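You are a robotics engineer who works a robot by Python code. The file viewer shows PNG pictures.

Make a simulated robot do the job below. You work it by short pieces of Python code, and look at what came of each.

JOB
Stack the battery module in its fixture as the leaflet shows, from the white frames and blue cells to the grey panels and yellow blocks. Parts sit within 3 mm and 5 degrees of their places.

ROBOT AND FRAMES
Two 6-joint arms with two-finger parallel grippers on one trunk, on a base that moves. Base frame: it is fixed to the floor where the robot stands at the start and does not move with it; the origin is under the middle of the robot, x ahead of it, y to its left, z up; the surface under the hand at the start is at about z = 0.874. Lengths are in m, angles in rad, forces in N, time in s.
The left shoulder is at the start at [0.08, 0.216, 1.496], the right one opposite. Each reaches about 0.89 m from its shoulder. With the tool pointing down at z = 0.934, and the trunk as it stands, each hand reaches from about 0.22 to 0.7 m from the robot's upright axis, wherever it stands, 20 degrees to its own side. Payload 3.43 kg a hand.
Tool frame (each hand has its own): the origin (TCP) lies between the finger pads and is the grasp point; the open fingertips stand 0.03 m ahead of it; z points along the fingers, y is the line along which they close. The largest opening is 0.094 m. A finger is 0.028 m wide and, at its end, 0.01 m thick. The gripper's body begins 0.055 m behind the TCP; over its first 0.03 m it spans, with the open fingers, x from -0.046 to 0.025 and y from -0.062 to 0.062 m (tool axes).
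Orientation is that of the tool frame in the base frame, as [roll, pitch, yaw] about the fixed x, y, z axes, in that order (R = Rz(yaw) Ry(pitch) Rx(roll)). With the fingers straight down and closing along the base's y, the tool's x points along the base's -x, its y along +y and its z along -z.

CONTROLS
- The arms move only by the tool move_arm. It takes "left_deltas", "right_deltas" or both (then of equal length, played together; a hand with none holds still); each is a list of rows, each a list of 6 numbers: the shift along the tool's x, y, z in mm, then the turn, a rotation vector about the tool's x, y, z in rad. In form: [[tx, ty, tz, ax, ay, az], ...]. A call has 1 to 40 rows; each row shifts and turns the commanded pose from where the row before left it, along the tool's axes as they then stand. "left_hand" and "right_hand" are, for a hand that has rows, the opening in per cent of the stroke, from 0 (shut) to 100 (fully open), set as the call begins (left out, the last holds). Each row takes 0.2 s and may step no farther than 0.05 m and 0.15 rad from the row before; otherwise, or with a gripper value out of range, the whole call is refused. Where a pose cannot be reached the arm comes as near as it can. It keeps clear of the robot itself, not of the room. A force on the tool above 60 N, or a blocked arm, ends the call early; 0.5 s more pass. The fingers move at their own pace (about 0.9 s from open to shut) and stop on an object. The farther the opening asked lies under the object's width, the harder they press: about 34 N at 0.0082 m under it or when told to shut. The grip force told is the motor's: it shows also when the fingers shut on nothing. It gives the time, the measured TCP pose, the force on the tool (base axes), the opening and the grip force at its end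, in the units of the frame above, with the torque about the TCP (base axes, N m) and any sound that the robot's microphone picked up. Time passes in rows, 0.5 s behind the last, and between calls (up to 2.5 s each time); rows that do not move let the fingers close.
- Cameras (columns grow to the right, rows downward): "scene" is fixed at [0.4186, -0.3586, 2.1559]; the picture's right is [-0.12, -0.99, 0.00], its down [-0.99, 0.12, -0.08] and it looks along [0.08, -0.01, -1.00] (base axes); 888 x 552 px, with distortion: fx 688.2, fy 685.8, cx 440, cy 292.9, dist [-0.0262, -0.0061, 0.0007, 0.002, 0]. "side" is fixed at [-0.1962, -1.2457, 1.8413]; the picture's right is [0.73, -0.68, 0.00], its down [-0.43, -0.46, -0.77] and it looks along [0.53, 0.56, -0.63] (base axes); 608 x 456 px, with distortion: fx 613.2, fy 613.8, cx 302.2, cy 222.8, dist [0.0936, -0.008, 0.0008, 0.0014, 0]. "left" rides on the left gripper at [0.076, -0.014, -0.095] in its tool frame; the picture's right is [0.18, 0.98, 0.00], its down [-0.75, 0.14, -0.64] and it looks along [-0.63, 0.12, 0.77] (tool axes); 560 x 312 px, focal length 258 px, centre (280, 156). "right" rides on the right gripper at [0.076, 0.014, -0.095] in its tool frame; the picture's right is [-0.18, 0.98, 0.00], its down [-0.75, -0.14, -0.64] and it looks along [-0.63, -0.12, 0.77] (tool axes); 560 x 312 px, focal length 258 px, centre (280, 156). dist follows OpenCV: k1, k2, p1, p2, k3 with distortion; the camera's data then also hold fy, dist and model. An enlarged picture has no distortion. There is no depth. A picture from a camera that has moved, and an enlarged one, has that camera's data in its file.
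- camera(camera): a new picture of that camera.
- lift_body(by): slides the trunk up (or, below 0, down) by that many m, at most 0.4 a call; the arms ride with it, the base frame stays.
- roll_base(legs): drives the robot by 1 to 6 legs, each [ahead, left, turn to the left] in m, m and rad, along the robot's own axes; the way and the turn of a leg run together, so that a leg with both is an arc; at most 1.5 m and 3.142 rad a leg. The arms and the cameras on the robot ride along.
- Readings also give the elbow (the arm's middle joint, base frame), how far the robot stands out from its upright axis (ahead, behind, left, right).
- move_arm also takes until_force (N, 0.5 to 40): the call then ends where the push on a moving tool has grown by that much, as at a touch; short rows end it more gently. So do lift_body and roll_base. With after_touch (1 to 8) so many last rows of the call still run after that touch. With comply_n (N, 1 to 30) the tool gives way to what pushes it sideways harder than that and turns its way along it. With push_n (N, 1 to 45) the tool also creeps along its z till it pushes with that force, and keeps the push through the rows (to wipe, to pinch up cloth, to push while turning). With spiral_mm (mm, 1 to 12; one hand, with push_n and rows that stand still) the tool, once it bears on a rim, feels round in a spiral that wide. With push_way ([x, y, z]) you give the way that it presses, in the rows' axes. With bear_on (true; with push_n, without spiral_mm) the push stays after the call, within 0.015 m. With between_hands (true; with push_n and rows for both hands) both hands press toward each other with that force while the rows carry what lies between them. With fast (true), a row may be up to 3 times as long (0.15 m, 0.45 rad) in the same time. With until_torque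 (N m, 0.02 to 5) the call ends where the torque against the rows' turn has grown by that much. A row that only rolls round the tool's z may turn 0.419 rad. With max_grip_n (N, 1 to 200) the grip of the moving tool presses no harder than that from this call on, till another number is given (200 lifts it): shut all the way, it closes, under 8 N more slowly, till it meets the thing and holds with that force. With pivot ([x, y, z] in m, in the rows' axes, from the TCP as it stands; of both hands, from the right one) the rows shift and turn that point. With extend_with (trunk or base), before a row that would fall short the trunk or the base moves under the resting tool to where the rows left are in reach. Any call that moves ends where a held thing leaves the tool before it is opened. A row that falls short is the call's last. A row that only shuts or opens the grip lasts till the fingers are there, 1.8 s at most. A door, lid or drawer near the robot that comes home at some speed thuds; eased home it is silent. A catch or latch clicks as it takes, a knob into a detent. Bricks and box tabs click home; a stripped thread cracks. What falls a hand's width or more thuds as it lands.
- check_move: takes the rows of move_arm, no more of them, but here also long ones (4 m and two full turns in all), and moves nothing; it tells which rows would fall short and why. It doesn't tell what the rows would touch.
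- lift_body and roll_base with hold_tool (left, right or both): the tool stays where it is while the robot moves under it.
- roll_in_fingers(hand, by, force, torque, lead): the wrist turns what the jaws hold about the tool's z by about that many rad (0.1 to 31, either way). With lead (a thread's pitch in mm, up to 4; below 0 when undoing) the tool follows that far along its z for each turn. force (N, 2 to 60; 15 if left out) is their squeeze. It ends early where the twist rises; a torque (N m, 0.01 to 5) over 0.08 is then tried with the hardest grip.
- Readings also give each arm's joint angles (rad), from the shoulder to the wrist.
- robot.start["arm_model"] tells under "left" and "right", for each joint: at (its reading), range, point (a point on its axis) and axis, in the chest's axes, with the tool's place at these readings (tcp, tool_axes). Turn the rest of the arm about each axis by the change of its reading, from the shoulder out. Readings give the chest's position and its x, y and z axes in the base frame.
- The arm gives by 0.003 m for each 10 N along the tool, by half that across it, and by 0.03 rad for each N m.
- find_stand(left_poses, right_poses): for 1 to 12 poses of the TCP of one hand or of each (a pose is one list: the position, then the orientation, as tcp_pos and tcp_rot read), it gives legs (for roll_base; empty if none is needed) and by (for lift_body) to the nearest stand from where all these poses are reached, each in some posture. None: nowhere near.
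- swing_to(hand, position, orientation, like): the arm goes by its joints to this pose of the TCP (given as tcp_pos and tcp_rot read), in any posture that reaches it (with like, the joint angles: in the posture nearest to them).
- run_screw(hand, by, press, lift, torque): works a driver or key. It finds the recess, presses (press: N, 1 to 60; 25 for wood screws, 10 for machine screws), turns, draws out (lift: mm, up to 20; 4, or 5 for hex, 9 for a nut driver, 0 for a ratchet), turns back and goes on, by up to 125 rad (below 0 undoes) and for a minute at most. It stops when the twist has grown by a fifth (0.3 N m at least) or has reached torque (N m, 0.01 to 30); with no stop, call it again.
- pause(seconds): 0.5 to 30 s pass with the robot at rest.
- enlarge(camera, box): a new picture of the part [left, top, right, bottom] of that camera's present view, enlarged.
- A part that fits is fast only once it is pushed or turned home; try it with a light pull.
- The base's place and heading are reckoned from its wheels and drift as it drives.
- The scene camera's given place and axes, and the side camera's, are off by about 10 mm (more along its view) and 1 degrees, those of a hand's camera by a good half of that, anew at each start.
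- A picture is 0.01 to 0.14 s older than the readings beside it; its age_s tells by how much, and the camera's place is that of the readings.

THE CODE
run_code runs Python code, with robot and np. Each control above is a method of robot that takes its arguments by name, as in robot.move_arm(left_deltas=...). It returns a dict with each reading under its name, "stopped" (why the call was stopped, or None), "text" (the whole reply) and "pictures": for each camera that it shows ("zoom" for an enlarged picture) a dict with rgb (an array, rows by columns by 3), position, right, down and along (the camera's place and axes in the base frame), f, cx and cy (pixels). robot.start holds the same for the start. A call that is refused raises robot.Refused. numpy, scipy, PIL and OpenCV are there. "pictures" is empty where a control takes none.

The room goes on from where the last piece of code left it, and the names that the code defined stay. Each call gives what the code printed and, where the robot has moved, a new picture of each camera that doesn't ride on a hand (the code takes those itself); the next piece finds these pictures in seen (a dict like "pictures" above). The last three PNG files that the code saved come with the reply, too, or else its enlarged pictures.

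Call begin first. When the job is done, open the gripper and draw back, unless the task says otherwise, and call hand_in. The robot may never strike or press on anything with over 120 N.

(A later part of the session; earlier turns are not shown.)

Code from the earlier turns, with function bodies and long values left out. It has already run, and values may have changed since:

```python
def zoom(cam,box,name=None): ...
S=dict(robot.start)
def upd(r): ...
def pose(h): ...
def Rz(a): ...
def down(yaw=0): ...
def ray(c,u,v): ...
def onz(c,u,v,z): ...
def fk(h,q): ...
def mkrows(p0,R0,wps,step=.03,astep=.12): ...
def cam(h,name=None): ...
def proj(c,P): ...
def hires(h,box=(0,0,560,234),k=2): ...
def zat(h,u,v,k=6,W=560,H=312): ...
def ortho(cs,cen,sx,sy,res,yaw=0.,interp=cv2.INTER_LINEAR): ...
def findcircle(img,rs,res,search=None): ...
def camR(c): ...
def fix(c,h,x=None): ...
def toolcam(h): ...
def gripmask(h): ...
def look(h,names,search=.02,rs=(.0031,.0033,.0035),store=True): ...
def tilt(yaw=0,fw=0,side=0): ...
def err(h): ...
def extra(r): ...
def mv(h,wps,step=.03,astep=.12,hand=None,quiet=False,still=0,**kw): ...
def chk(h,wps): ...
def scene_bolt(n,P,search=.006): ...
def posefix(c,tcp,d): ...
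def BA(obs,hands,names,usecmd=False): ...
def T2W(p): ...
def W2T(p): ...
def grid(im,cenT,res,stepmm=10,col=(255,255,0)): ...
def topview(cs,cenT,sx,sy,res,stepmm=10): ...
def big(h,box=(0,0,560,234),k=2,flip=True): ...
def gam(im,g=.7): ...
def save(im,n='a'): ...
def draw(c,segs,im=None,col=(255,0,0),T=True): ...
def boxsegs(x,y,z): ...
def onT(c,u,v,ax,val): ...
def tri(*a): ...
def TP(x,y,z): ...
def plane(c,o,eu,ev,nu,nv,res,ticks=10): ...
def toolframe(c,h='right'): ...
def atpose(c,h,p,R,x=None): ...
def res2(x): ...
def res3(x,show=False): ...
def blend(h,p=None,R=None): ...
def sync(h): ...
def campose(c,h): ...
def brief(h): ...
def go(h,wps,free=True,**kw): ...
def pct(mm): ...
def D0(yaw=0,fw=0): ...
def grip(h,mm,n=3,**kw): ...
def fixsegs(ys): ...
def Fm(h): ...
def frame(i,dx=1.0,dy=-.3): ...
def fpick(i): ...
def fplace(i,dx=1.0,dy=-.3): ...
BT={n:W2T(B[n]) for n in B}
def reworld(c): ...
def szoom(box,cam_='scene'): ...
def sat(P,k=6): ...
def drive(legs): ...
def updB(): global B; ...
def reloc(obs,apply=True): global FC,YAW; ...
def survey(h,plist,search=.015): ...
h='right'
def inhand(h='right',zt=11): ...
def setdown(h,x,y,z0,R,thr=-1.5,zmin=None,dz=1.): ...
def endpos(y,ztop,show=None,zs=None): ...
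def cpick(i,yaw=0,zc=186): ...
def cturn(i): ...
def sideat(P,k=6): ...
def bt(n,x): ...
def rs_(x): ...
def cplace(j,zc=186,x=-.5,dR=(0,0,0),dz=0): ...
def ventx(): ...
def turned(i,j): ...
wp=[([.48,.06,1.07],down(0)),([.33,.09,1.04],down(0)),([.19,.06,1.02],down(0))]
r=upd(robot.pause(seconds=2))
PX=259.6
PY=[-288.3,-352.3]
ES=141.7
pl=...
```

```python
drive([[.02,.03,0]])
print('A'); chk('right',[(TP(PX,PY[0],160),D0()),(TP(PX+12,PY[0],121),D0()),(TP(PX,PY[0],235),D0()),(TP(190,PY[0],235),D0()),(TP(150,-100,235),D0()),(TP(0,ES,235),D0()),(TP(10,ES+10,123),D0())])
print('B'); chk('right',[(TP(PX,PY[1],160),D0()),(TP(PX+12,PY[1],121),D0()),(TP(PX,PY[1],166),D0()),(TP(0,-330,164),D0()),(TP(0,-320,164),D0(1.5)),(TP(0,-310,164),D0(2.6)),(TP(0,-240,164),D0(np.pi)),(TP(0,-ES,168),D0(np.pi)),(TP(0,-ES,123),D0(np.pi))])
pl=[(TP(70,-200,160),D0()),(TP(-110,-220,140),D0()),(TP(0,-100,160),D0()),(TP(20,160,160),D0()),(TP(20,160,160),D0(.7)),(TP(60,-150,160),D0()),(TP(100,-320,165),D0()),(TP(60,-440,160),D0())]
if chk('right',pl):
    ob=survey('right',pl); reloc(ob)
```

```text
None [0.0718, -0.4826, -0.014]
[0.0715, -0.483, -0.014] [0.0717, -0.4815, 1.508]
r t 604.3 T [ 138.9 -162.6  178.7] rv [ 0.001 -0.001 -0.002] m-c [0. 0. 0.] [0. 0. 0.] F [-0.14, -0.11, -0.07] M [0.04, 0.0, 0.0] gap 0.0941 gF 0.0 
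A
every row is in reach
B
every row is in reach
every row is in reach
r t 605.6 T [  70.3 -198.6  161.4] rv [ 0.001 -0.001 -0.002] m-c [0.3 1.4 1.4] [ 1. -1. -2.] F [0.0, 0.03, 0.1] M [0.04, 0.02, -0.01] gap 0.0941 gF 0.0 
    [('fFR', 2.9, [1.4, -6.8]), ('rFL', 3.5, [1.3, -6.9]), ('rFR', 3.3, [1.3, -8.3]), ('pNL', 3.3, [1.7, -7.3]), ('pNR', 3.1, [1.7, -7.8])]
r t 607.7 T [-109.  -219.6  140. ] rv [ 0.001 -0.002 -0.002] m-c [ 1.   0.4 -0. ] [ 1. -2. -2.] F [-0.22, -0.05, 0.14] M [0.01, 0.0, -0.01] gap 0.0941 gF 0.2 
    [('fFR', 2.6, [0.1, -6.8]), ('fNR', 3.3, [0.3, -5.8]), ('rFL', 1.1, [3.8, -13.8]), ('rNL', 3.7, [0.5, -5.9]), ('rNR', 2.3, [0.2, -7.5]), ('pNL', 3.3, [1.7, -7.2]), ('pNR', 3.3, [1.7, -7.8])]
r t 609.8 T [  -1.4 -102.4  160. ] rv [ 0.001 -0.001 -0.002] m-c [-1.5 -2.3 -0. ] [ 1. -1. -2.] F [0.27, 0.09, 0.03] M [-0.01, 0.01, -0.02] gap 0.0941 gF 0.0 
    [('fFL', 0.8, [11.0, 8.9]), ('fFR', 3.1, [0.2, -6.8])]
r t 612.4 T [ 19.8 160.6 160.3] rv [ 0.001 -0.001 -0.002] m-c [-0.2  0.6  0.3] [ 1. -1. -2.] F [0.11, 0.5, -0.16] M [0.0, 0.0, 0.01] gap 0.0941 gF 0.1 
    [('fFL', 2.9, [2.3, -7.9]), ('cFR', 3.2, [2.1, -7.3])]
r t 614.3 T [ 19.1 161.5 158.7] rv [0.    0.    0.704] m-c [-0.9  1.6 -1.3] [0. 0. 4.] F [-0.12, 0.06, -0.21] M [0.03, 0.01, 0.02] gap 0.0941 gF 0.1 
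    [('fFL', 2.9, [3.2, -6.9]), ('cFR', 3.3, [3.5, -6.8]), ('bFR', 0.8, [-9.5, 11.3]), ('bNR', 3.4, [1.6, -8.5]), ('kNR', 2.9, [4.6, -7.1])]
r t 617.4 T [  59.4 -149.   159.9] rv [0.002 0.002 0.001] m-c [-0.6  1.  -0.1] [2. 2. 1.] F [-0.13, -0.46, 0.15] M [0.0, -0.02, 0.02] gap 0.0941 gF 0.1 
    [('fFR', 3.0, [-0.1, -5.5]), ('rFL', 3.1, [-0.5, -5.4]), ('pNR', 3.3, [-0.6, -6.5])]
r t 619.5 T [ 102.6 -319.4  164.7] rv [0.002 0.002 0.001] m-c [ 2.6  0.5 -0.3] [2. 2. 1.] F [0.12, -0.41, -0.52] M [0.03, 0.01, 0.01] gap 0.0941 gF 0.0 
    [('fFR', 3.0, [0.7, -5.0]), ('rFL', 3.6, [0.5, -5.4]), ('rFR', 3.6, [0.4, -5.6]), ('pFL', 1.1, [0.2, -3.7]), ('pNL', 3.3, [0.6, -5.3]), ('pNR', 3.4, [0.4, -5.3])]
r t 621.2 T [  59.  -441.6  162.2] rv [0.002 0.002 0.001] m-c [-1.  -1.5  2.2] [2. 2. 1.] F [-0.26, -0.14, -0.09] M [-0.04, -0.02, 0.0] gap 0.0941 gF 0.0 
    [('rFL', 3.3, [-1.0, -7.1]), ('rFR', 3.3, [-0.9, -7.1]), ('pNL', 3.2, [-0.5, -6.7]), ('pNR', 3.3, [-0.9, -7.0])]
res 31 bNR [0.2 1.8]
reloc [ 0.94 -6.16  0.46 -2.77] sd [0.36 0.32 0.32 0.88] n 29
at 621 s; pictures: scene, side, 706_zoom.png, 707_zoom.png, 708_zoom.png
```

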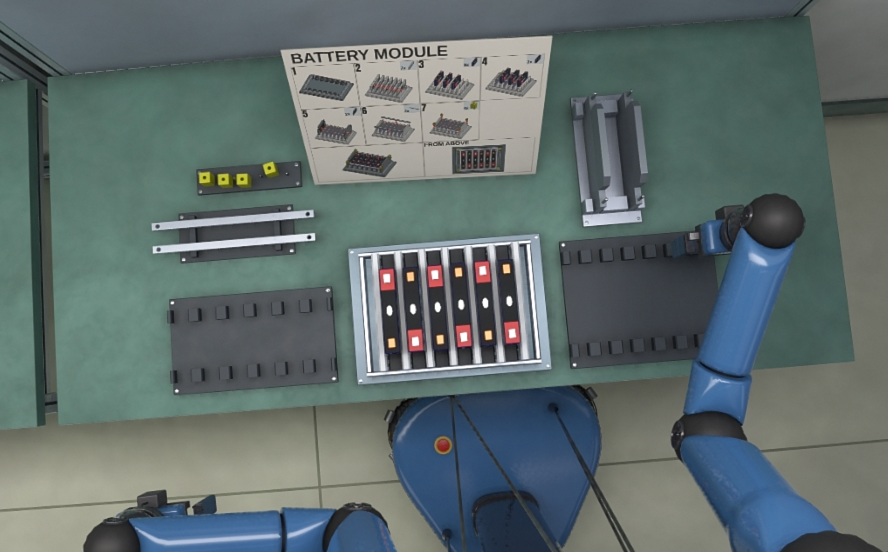

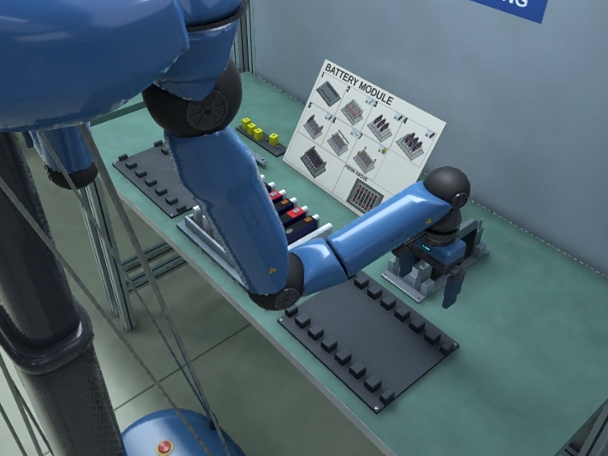

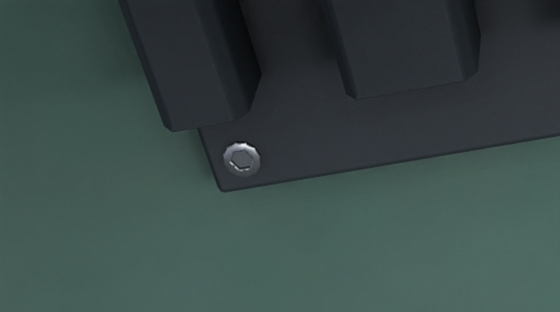

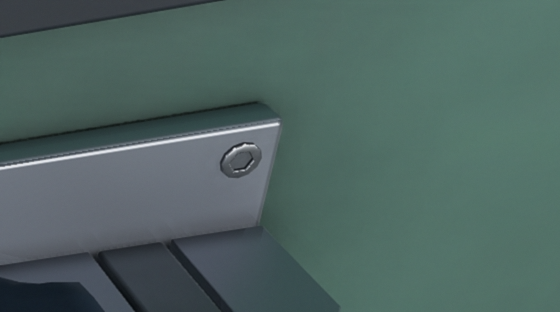

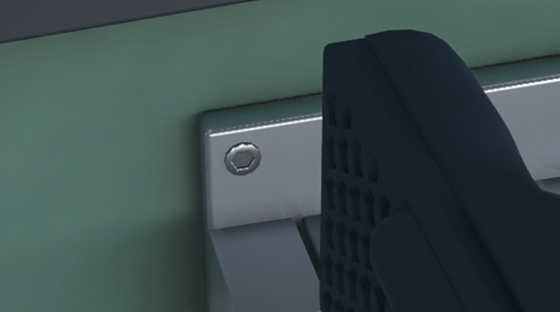

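```python
for n in BT:
    if n[0]=='b' and BT[n][2]>-.007: BT[n]=bt(n,[0]*6+[-.003,0,0])
updB()
r=go(h,[(TP(100,PY[0],172),D0()),(TP(PX,PY[0],172),D0())],hand=pct(28),still=3)
r=go(h,(TP(PX,PY[0],150),D0()),step=.008,still=3)
v=big(h,(140,0,420,234),3)
save(gam(plane(v,[345,PY[0]+40,111.6],[0,-1,0],[-1,0,0],120,160,.2)),'a')
```

```text
r t 624.5 T [ 258.6 -289.5  169.5] rv [ 0.001 -0.003  0.001] m-c [-1.  -1.2 -2.5] [ 0. -3.  1.] F [0.32, 0.14, -0.24] M [0.01, 0.02, 0.03] gap 0.0281 gF 0.0 
r t 625.8 T [ 259.8 -287.8  149.6] rv [ 0.001 -0.003  0.001] m-c [ 0.3  0.5 -0.4] [ 0. -3.  1.] F [0.5, 0.05, -0.31] M [0.01, 0.02, -0.01] gap 0.0281 gF 0.1
at 626 s; pictures: scene, side, a.png
```

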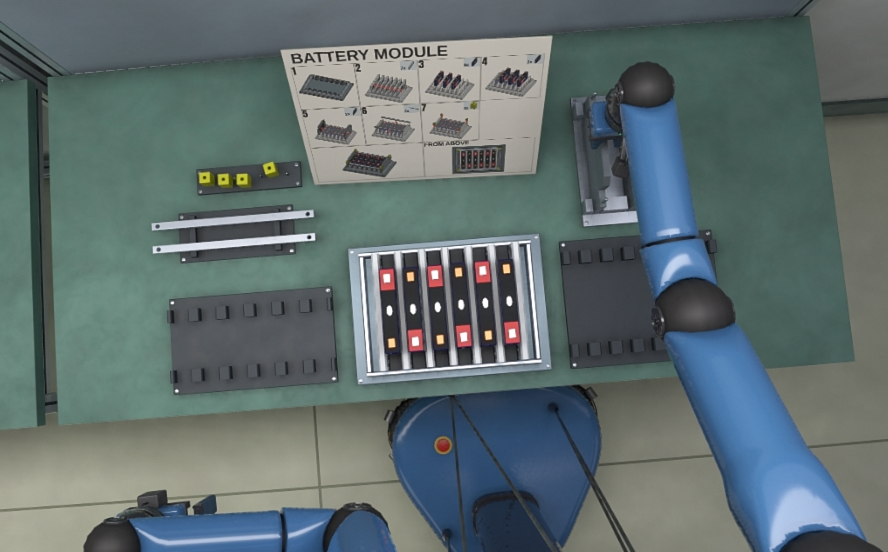

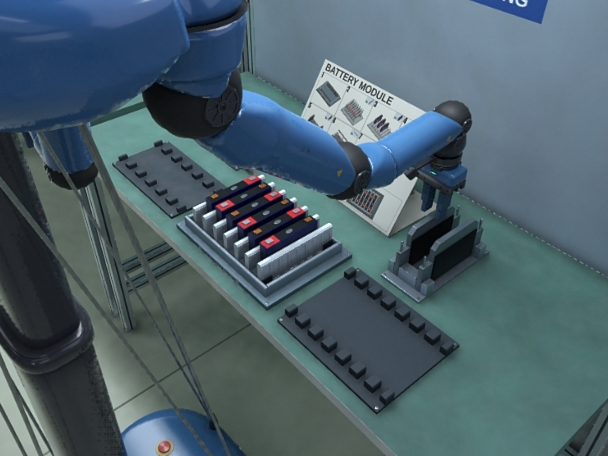

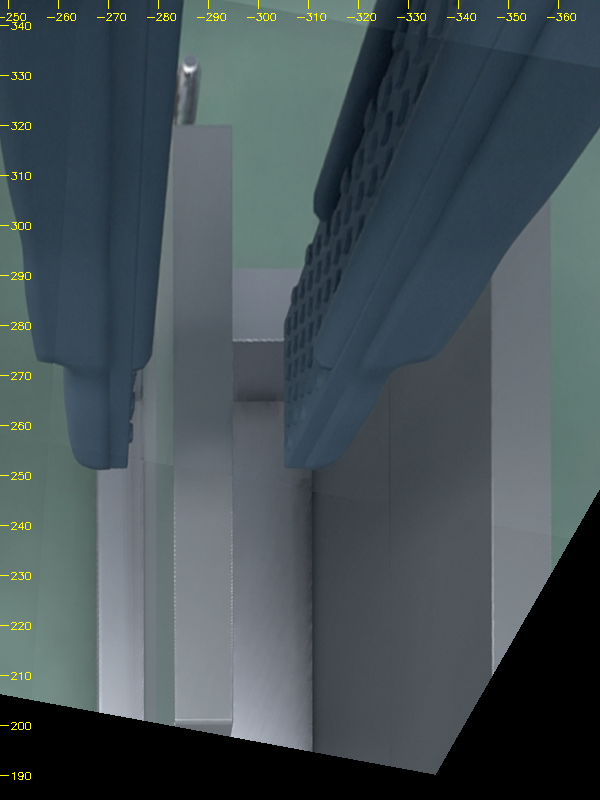

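```python
PX=259.9; PY=[-288.5,-352.5]
def ppick(i,zc):
    r=go(h,(TP(PX,PY[i],121),D0()),step=.004,until_force=6,still=3)
    if r['bad']: return False
    grip(h,0,5,max_grip_n=200)
    if not .010<S[h+'_finger_gap']<.0135: return False
    r=go(h,(TP(PX,PY[i],160),D0()),step=.003,free=False,still=4)
    if r['bad'] or Fm(h)[2]>-1.5: return False
    r=go(h,(TP(PX,PY[i],zc),D0()),step=.015,still=3)
    return not r['bad']
print(ppick(0,235))
pd2=sideat((PX,PY[0],170),5); save(gam(plane(pd2,[PX-120,PY[0]-6,245],[1,0,0],[0,0,-1],240,150,.22)),'a')
c1=inhand(); save(gam(plane(c1,[80,25,-9.4],[0,-1,0],[-1,0,0],50,150,.2)),'b')
```

```text
r t 628.2 T [ 260.4 -288.9  121.6] rv [ 0.001 -0.003  0.001] m-c [ 0.5 -0.4  0.6] [ 0. -3.  1.] F [0.25, -0.12, -0.14] M [0.0, -0.01, 0.02] gap 0.0281 gF 0.0 
r t 630.0 T [ 260.6 -288.8  121.2] rv [ 0.001 -0.003  0.001] m-c [ 0.6 -0.3  0.1] [ 0. -3.  1.] F [0.08, -0.12, 0.0] M [0.0, -0.04, -0.04] gap 0.0114 gF 33.9 
r t 633.5 T [ 260.5 -288.8  159.4] rv [ 0.001 -0.001  0.001] m-c [ 0.6 -0.4 -0.6] [ 1. -1.  1.] F [0.27, -0.02, -7.01] M [0.01, -0.01, -0.01] gap 0.0114 gF 34.1 
r t 635.8 T [ 258.5 -287.   233.7] rv [ 0.001 -0.001  0.001] m-c [-1.3  1.5 -1.3] [ 1. -1.  1.] F [0.02, 0.34, -6.9] M [0.01, 0.0, 0.0] gap 0.0114 gF 33.9 
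True
at 636 s; pictures: scene, side, a.png, b.png
```

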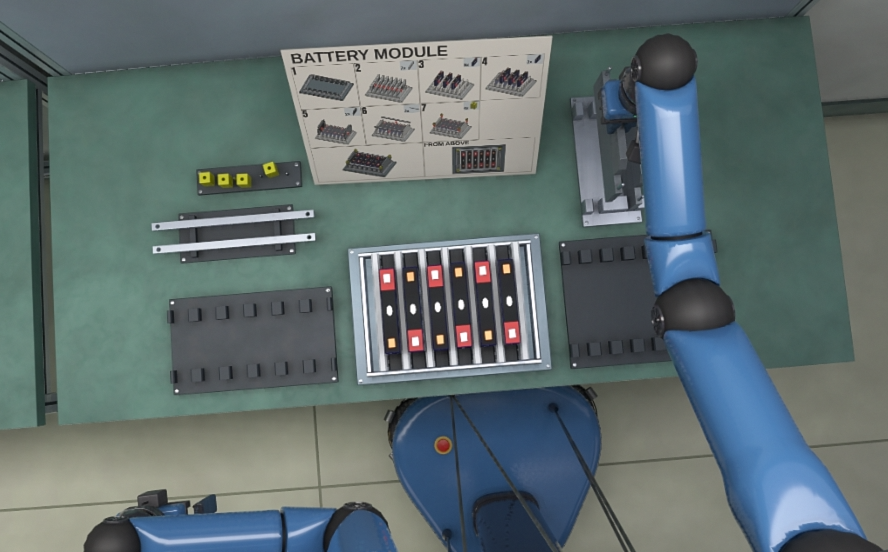

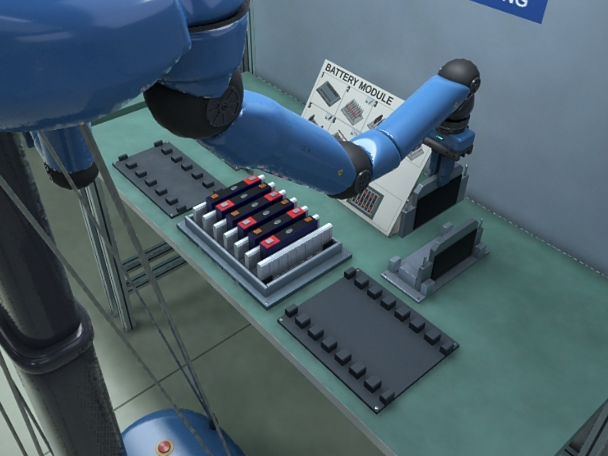

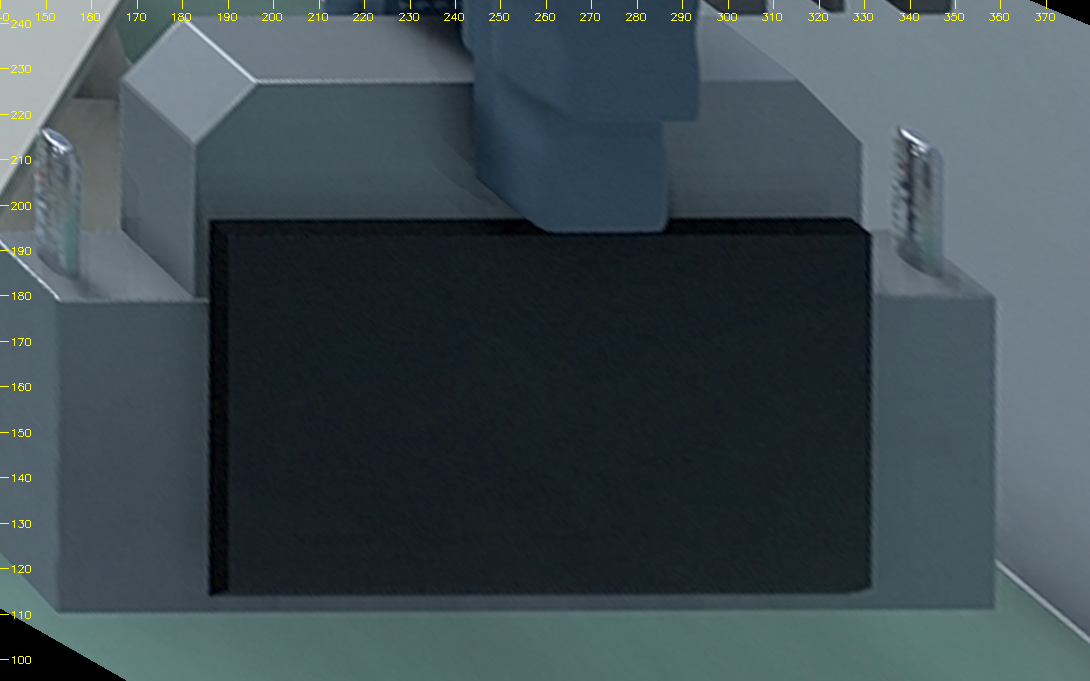

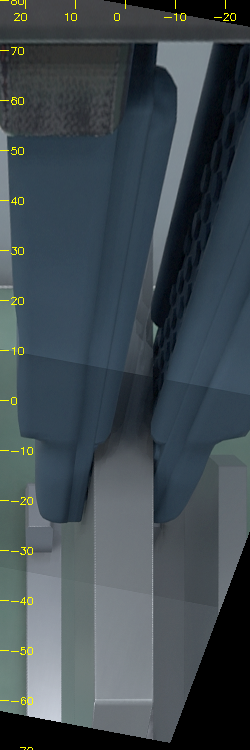

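```python
r=go(h,[(TP(190,PY[0],237),D0()),(TP(150,-180,237),D0()),(TP(130,-80,237),D0()),(TP(0.5,ES+1,237),D0())],step=.02,still=3)
if not r['bad']:
    r=go(h,(TP(0.5,ES+.5,203),D0()),step=.004,until_force=6,still=4)
    zs=sat((85,ES,150),6); save(zs['rgb'],'b')
    save(plane(zs,[115,ES+25,173.3],[0,-1,0],[-1,0,0],50,50,.1,ticks=5),'a')
```

```text
>> right hand out of reach, approached as far as the arm can: row 5 (row 5: joint 5 at its end (1 is at the shoulder); short by 0.019 m and 0.0 rad)
r t 637.2 T [ 191.2 -287.9  235.9] rv [ 0.001 -0.001  0.001] m-c [ 172.7 -438.1   -1.1] [ 1. -1.  1.] F [-0.2, 0.0, -8.1] M [0.02, -0.01, 0.01] gap 0.0114 gF 33.6
at 637 s; pictures: scene, side
```

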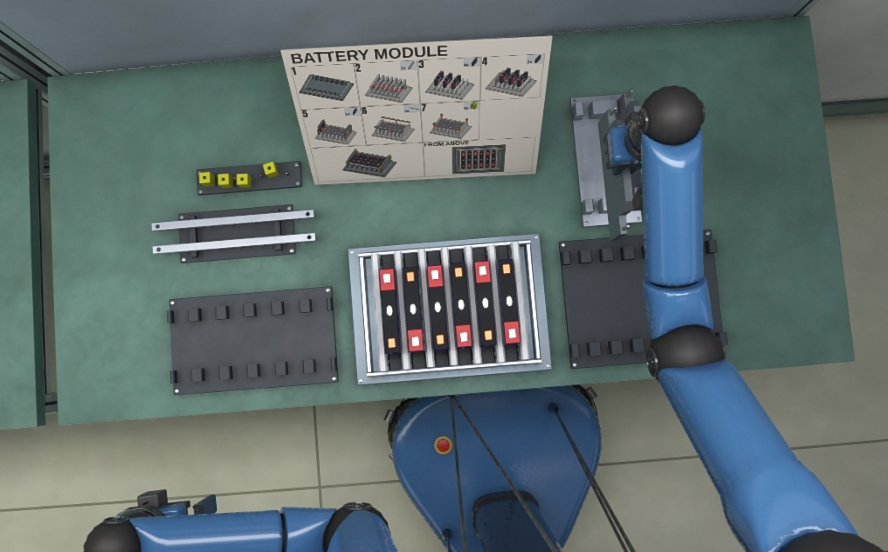

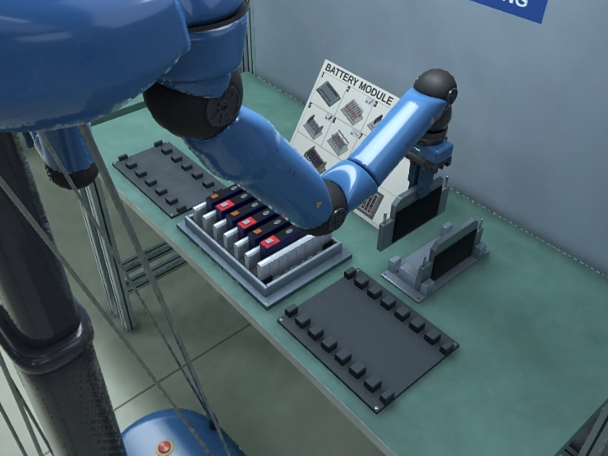

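```python
wp=[(TP(200,PY[0],234),D0()),(TP(185,-200,234),D0()),(TP(160,-120,234),D0()),(TP(112,-25,234),D0()),(TP(60,60,234),D0()),(TP(0.5,ES+1,234),D0())]
if chk('right',wp):
    r=go(h,wp[0],still=3)
    r=go(h,wp[1:],step=.02,still=3)
    if not r['bad']:
        r=go(h,(TP(0.5,ES+.5,203),D0()),step=.004,until_force=6,still=4)
        zs=sat((85,ES,150),6); save(zs['rgb'],'b')
        save(plane(zs,[115,ES+25,173.3],[0,-1,0],[-1,0,0],50,50,.1,ticks=5),'a')
```

```text
every row is in reach
r t 638.0 T [ 202.1 -288.3  234.5] rv [ 0.001 -0.003  0.001] m-c [2.1 0.2 0.5] [ 0. -3.  1.] F [0.18, 0.11, -7.35] M [-0.03, -0.01, 0.01] gap 0.0114 gF 33.8 
r t 644.1 T [ -0.2 141.4 232.9] rv [ 0.001 -0.003  0.001] m-c [-0.8 -1.2 -1.1] [ 0. -3.  1.] F [-0.26, 0.58, -6.61] M [0.03, 0.02, 0.0] gap 0.0114 gF 33.9 
r t 646.7 T [ -1.3 144.1 202.7] rv [ 0.001 -0.003  0.001] m-c [-1.7  2.  -0.3] [ 0. -3.  1.] F [-0.22, 0.06, -7.19] M [0.01, 0.01, -0.01] gap 0.0114 gF 33.9
at 647 s; pictures: scene, side, b.png, a.png
```

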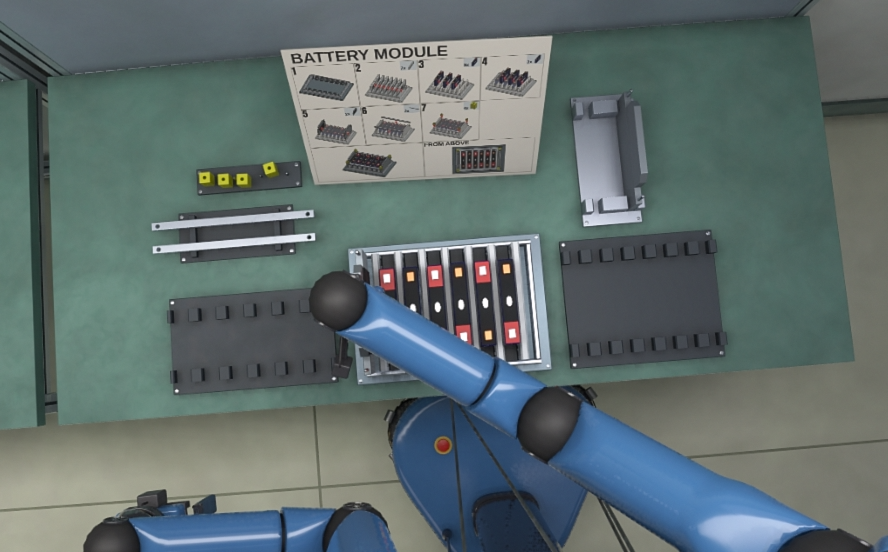

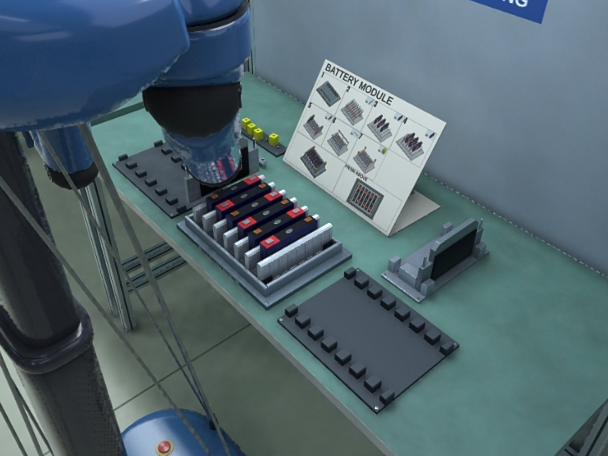

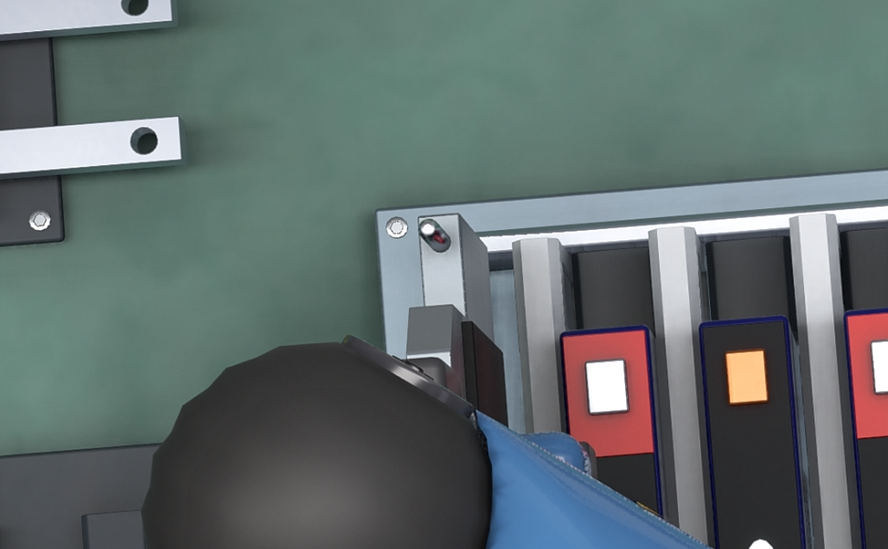

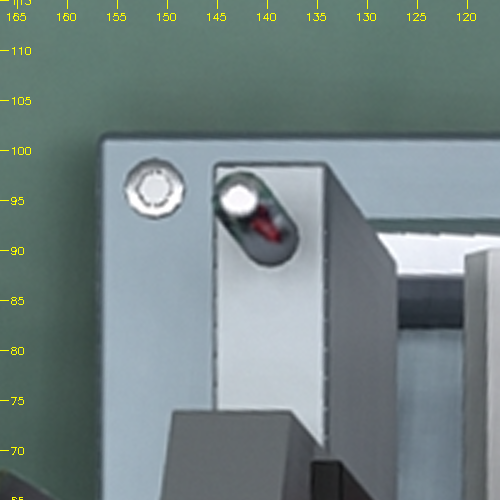

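```python
x,y=.7,ES+.1
r=go(h,[(TP(x,y,202),D0()),(TP(x,y,185),D0())],step=.002,until_force=6,free=False,still=3)
if not r['bad']:
    r=go(h,(TP(x,y,162),D0()),step=.003,until_force=6,free=False,still=4)
    zs=sat((85,ES,100),6)
    save(plane(zs,[115,ES+25,104.5],[0,-1,0],[-1,0,0],50,50,.1,ticks=5),'a')
```

```text
r t 649.5 T [ -1.8 141.8 185.4] rv [ 0.001 -0.003  0.001] m-c [-2.5  0.1  0.4] [ 0. -3.  1.] F [-0.28, -0.3, -6.48] M [0.01, -0.01, -0.01] gap 0.0114 gF 34.5 
r t 652.1 T [ -0.9 142.1 162.6] rv [ 0.001 -0.003  0.001] m-c [-1.6  0.4  0.6] [ 0. -3.  1.] F [0.03, -0.26, -6.75] M [-0.01, 0.0, -0.02] gap 0.0114 gF 34.2
at 652 s; pictures: scene, side, a.png
```

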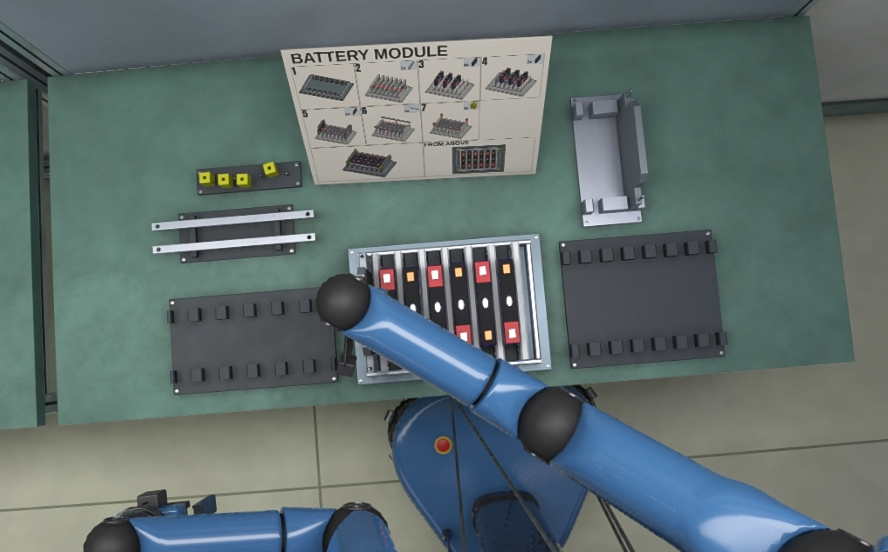

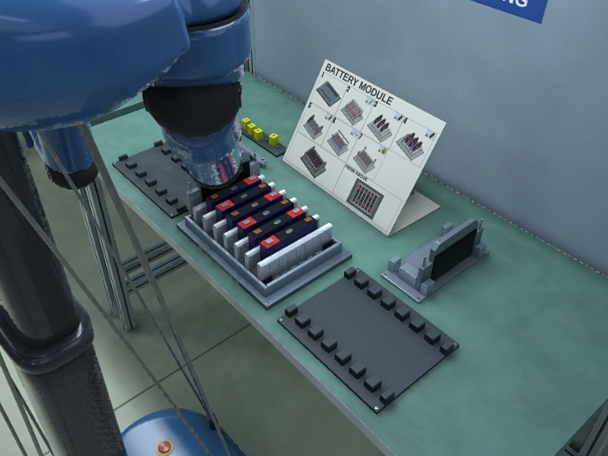

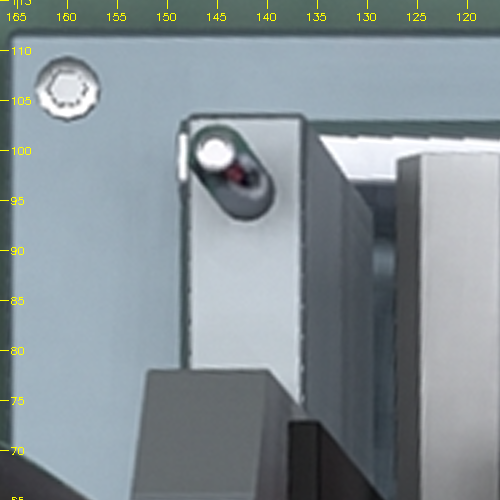

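```python
y=ES-.3
r=go(h,[(TP(x,y,161),D0()),(TP(x,y,148),D0())],step=.0015,until_force=6,free=False,still=4)
if not r['bad']:
    r=go(h,(TP(x,y,130),D0()),step=.002,until_force=7,free=False,still=4)
    if not r['bad']:
        z=setdown(h,x,y,128,D0(),thr=-2)
        if z is not None:
            grip(h,24,4)
            go(h,(TP(x,y,155),D0()),step=.004,free=False,still=2)
            go(h,(TP(x,y,175),D0()),step=.02,still=2)
```

```text
r t 655.1 T [ -0.4 140.9 147.3] rv [-0.003  0.003  0.004] m-c [-1.1 -0.4 -0.7] [-2.  3.  4.] F [0.51, -0.28, -7.11] M [0.0, -0.03, -0.01] gap 0.0114 gF 34.3 
r t 657.9 T [ -0.8 141.8 129.1] rv [-0.001  0.002  0.004] m-c [-1.5  0.5 -0.9] [-1.  2.  4.] F [1.49, -0.15, -6.34] M [0.04, -0.13, -0.07] gap 0.0114 gF 34.1 
128 [ 1.3 -0.3 -6.5] | 127.0 [ 1.  -0.6 -5.9] | 126.0 [ 1.2 -0.1 -3.1] | 125.0 [ 1.7  0.5 -2.3] | 124.0 [ 1.9 -0.3  0.9] | 
r t 662.4 T [ -2.  141.9 127.1] rv [-0.001  0.002  0.001] m-c [-2.7  0.6  3.1] [-1.  2.  1.] F [1.92, -0.35, 0.94] M [-0.02, -0.1, -0.03] gap 0.0118 gF 33.8 
r t 665.3 T [ -0.5 139.9 126.9] rv [-0.003  0.002  0.001] m-c [-1.2 -1.4  2.9] [-3.  2.  1.] F [-0.09, -0.18, -0.5] M [-0.01, 0.0, -0.02] gap 0.0236 gF 0.1 
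r t 667.4 T [ -0.8 141.  154.8] rv [-0.003  0.002  0.001] m-c [-1.5 -0.3 -0.2] [-3.  2.  1.] F [-0.26, -0.02, 0.21] M [0.0, 0.02, -0.02] gap 0.0236 gF 0.0 
r t 668.3 T [ -0.4 140.7 173.3] rv [-0.003  0.002  0.001] m-c [-1.1 -0.6 -1.7] [-3.  2.  1.] F [-0.11, 0.06, 0.28] M [-0.01, 0.0, 0.02] gap 0.0236 gF 0.1
at 668 s; pictures: scene, side
```

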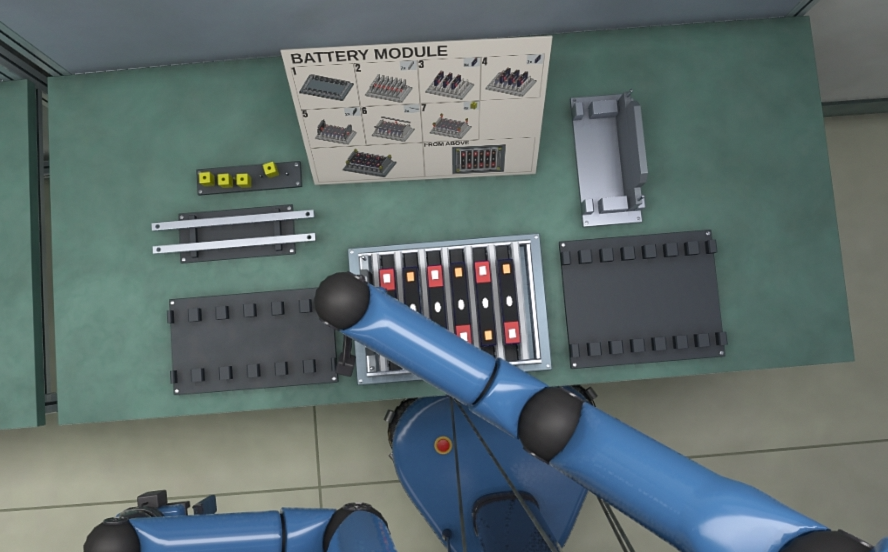

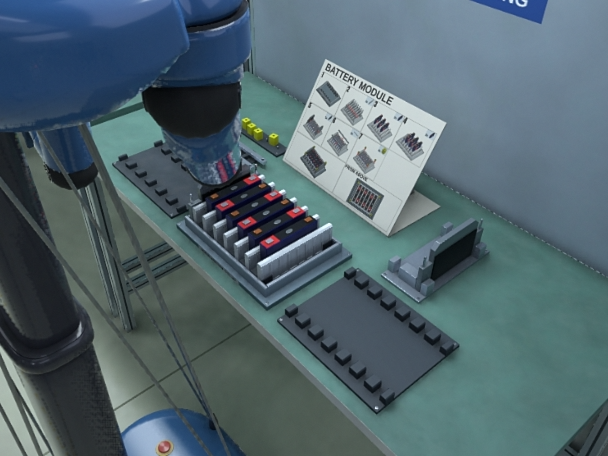

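```python
wp=[(TP(110,-25,175),D0()),(TP(185,-200,175),D0()),(TP(200,PY[1],172),D0()),(TP(PX,PY[1],172),D0())]
if chk(h,wp):
    r=go(h,wp,hand=pct(28),still=3)
    r=go(h,(TP(PX,PY[1],150),D0()),step=.008,still=3)
    v=big(h,(140,0,420,234),3)
    a=gam(plane(v,[345,PY[1]+40,111.6],[0,-1,0],[-1,0,0],80,160,.2))
    zs=[sat((70,ES,70),6),sat((-70,ES,70),6)]
    b=np.vstack([plane(zs[0],[115,ES+20,69.5],[0,-1,0],[-1,0,0],40,40,.1,ticks=5),plane(zs[1],[-75,ES+20,69.5],[0,-1,0],[-1,0,0],40,40,.1,ticks=5)])
    save(np.hstack([a,b]),'a')
```

```text
every row is in reach
r t 673.8 T [ 259.  -351.8  172.4] rv [-0.003  0.002  0.001] m-c [-0.9  0.8  0.4] [-3.  2.  1.] F [0.13, 0.05, -0.07] M [0.02, 0.01, 0.0] gap 0.0277 gF 0.1 
r t 675.0 T [ 259.5 -351.9  149.7] rv [-0.003  0.002  0.001] m-c [-0.4  0.6 -0.3] [-3.  2.  1.] F [0.15, 0.03, -0.34] M [0.03, -0.04, -0.02] gap 0.0277 gF 0.1
at 675 s; pictures: scene, side, a.png
```

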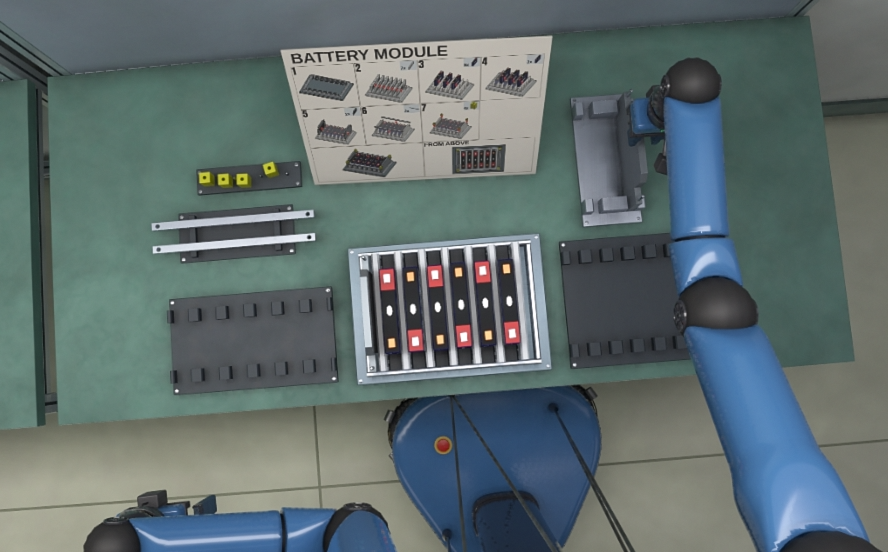

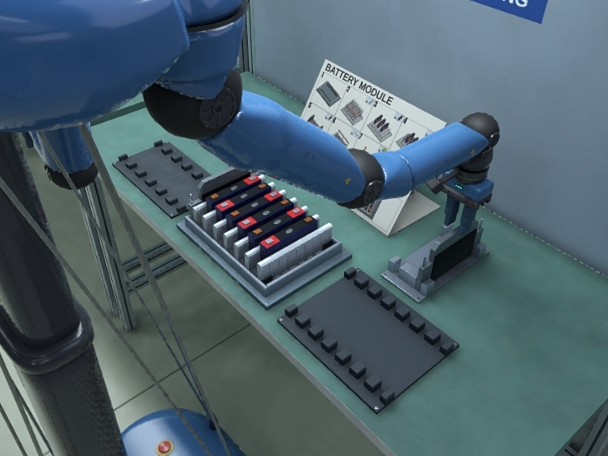

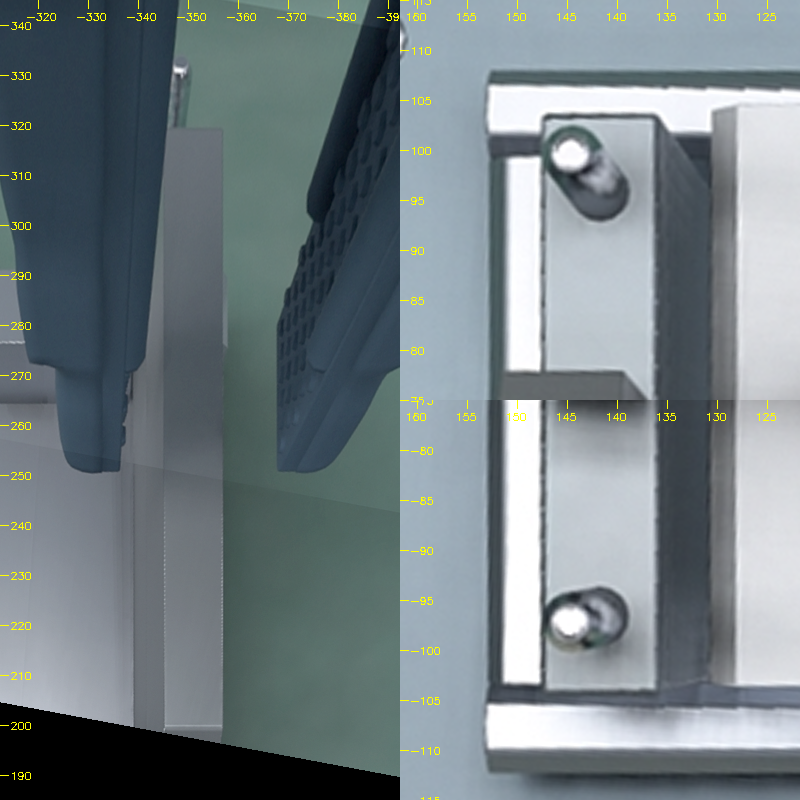

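```python
PX=259.9; PY[1]=-352.2
ok=ppick(1,170); print(ok)
if ok:
    wp=[(TP(140,-352,167),D0()),(TP(0,-335,163),D0())]
    wp2=[(TP(0,-330,163),D0(1.5)),(TP(0,-315,163),D0(2.7)),(TP(0,-240,163),D0(np.pi))]
    if chk(h,wp+wp2+[(TP(0,-ES,168),D0(np.pi))]):
        r=go(h,wp,step=.015,still=3)
        zoom('side',[270,220,470,380],'a')
```

```text
r t 677.4 T [ 259.1 -351.   121.9] rv [-0.003  0.002  0.001] m-c [-0.8  1.3  0.9] [-3.  2.  1.] F [0.2, 0.1, -0.36] M [-0.02, -0.01, 0.02] gap 0.0277 gF 0.1 
r t 679.0 T [ 259.3 -351.   121.5] rv [-0.003  0.002  0.001] m-c [-0.5  1.1  0.4] [-2.  2.  1.] F [-0.33, -0.03, 0.12] M [0.01, 0.0, 0.02] gap 0.0117 gF 33.8 
r t 683.1 T [ 258.8 -353.3  161. ] rv [-0.001  0.003  0.001] m-c [-1.1 -1.   1. ] [-0.  3.  1.] F [-0.05, 0.05, -6.75] M [0.0, 0.05, -0.01] gap 0.0117 gF 34.0 
r t 684.0 T [ 259.6 -352.   170.8] rv [-0.001  0.003  0.001] m-c [-0.3  0.2  0.8] [-0.  3.  1.] F [-0.14, -0.02, -6.72] M [0.0, 0.04, 0.01] gap 0.0117 gF 33.8 
True
every row is in reach
r t 688.3 T [  -1.5 -335.8  162.8] rv [-0.001  0.003  0.001] m-c [-1.5 -0.8 -0.2] [-0.  3.  1.] F [-0.58, 0.33, -7.35] M [0.02, 0.05, -0.01] gap 0.0117 gF 34.2
at 688 s; pictures: scene, side, a.png
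```

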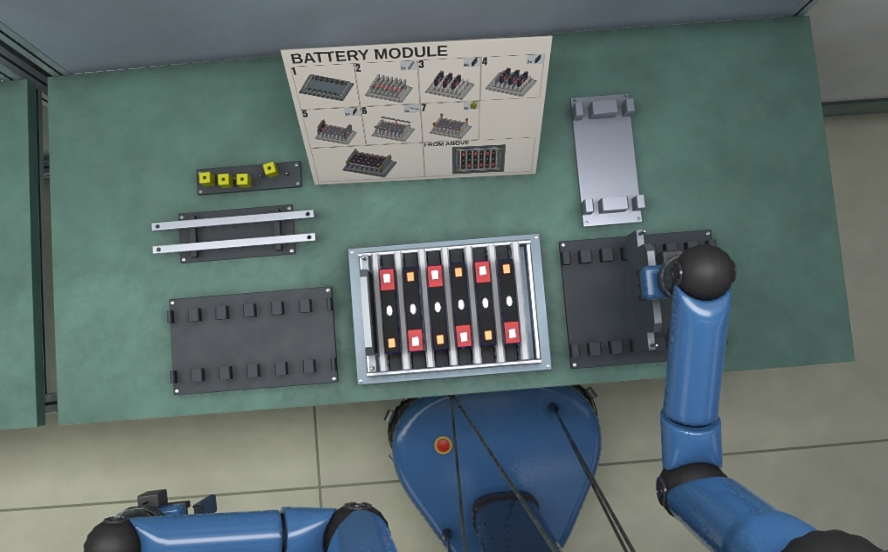

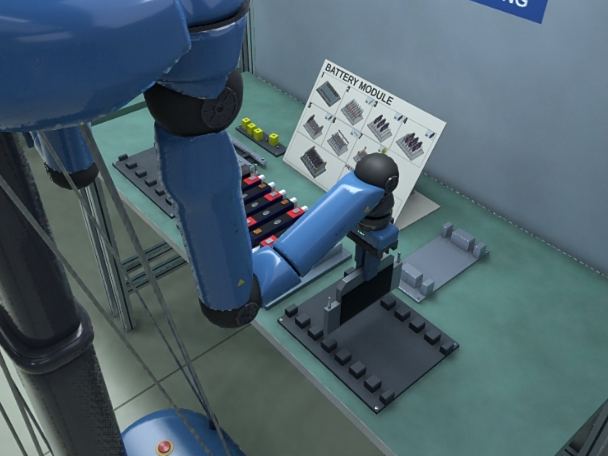

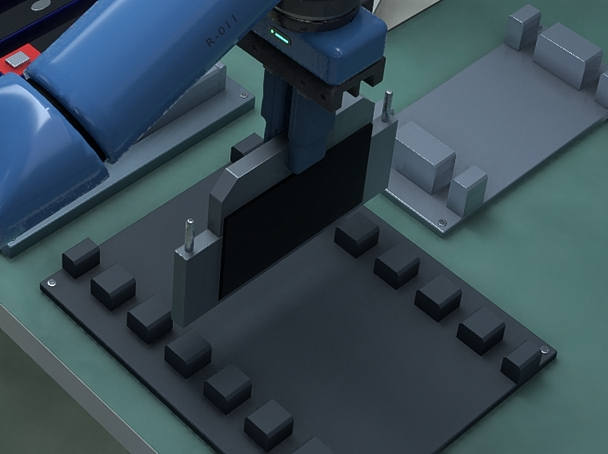

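```python
r=go(h,wp2,step=.015,astep=.1,still=3)
if not r['bad']:
    r=go(h,(TP(0,-170,167),D0(np.pi)),step=.015,still=3)
if not r['bad']:
    r=go(h,(TP(0,-ES-3,167),D0(np.pi)),step=.004,until_force=5,still=4)
    zs=[sat((70,-ES,110),6),sat((-70,-ES,110),6)]
    b=np.hstack([plane(zs[0],[115,-ES+20,109.5],[0,-1,0],[-1,0,0],40,40,.1,ticks=5),plane(zs[1],[-75,-ES+20,109.5],[0,-1,0],[-1,0,0],40,40,.1,ticks=5)])
    save(b,'a'); zz=sideat((0,-ES,90),5); save(gam(plane(zz,[-120,-ES-9,175],[1,0,0],[0,0,-1],240,160,.24)),'b')
    c1=inhand(); save(gam(plane(c1,[0,25,-9.4],[0,-1,0],[-1,0,0],50,70,.15)),'c')
```

```text
r t 695.4 T [  -1.3 -243.8  163.1] rv [0.003 0.001 3.139] m-c [-1.5 -3.8  0.1] [-1.  2. -3.] F [0.29, 0.14, -7.08] M [-0.03, 0.0, 0.01] gap 0.0117 gF 33.5 
r t 697.1 T [  -0.8 -170.6  167. ] rv [-0.003  0.001 -3.137] m-c [-0.8 -0.6  0. ] [1. 2. 4.] F [0.22, 0.07, -7.03] M [-0.01, 0.01, -0.02] gap 0.0117 gF 33.8 
r t 699.5 T [  -0.3 -146.3  167.1] rv [-0.003 -0.001 -3.137] m-c [-0.4 -1.6  0.1] [-1.  2.  4.] F [0.09, 0.09, -6.75] M [0.01, -0.01, -0.01] gap 0.0117 gF 33.9
at 700 s; pictures: scene, side, a.png, b.png, c.png
```

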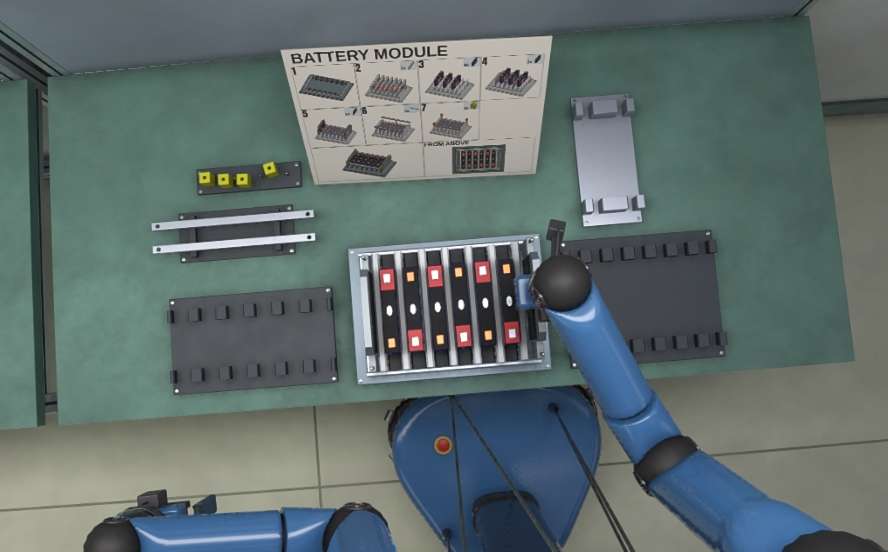

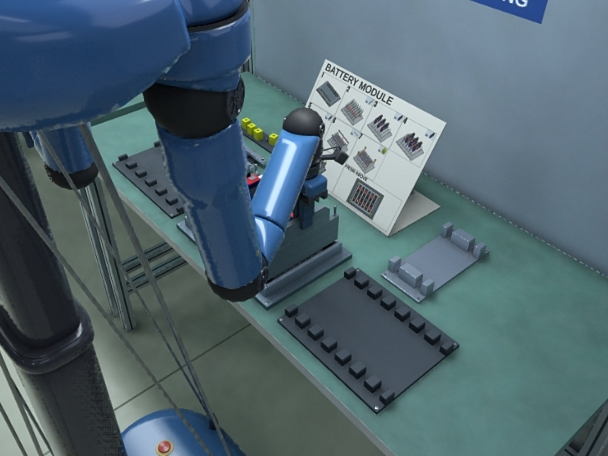

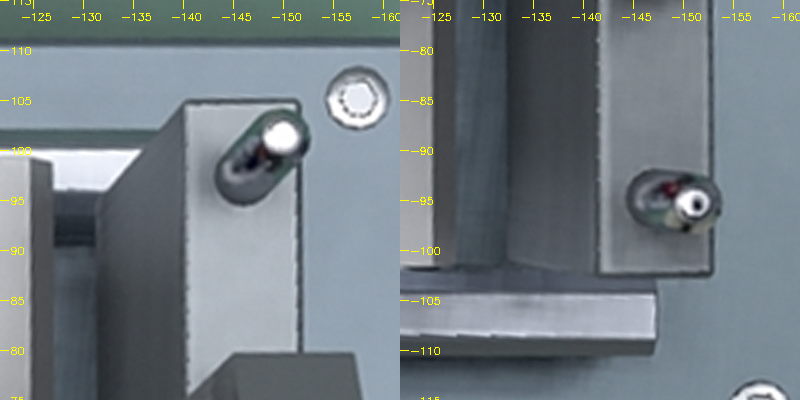

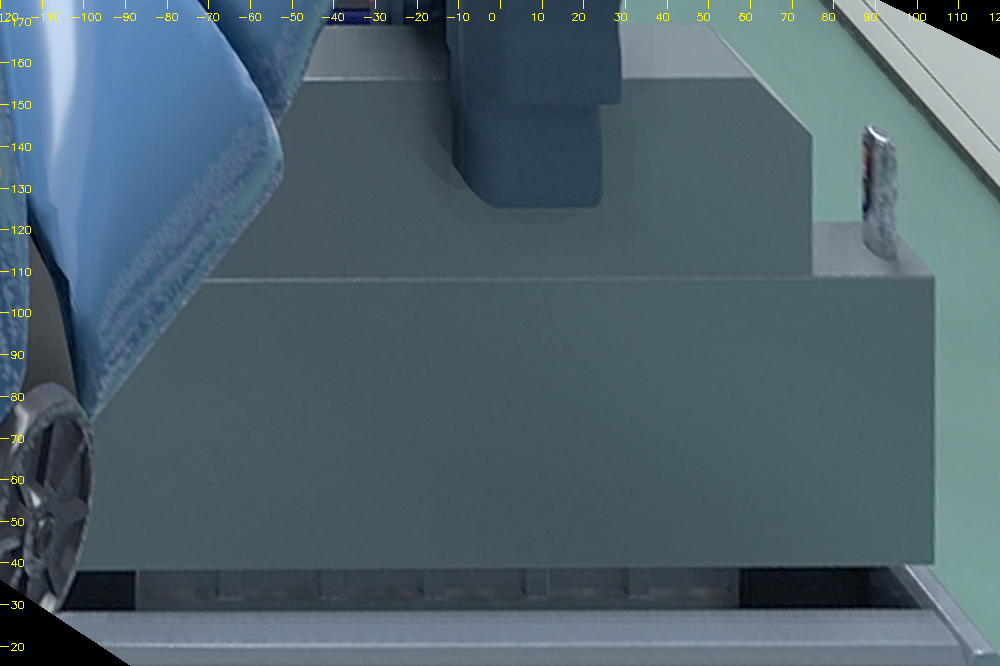

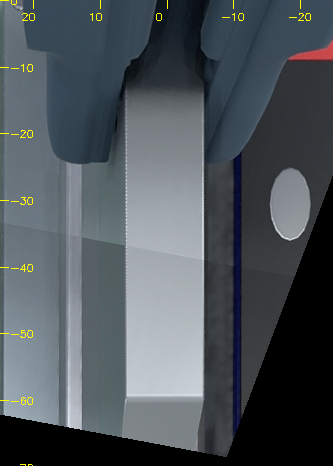

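```python
x,y=-1.1,-140.3; Rp=D0(np.pi-.005)
r=go(h,(TP(x,y,163),Rp),step=.002,until_force=5,still=4,free=False)
def pends(y,z):
    zs=[sat((70,y,z),6),sat((-70,y,z),6)]
    return np.hstack([plane(zs[0],[115,y+20,z],[0,-1,0],[-1,0,0],40,40,.1,ticks=5),plane(zs[1],[-75,y+20,z],[0,-1,0],[-1,0,0],40,40,.1,ticks=5)])
save(pends(-ES,105),'a')
```

```text
r t 701.3 T [  -2.  -141.   162.3] rv [0.003 0.002 3.137] m-c [-1.  -0.6 -0.7] [-1.  2.  0.] F [-0.25, -0.07, -6.62] M [0.0, 0.02, 0.03] gap 0.0117 gF 34.0
at 701 s; pictures: scene, side, a.png
```

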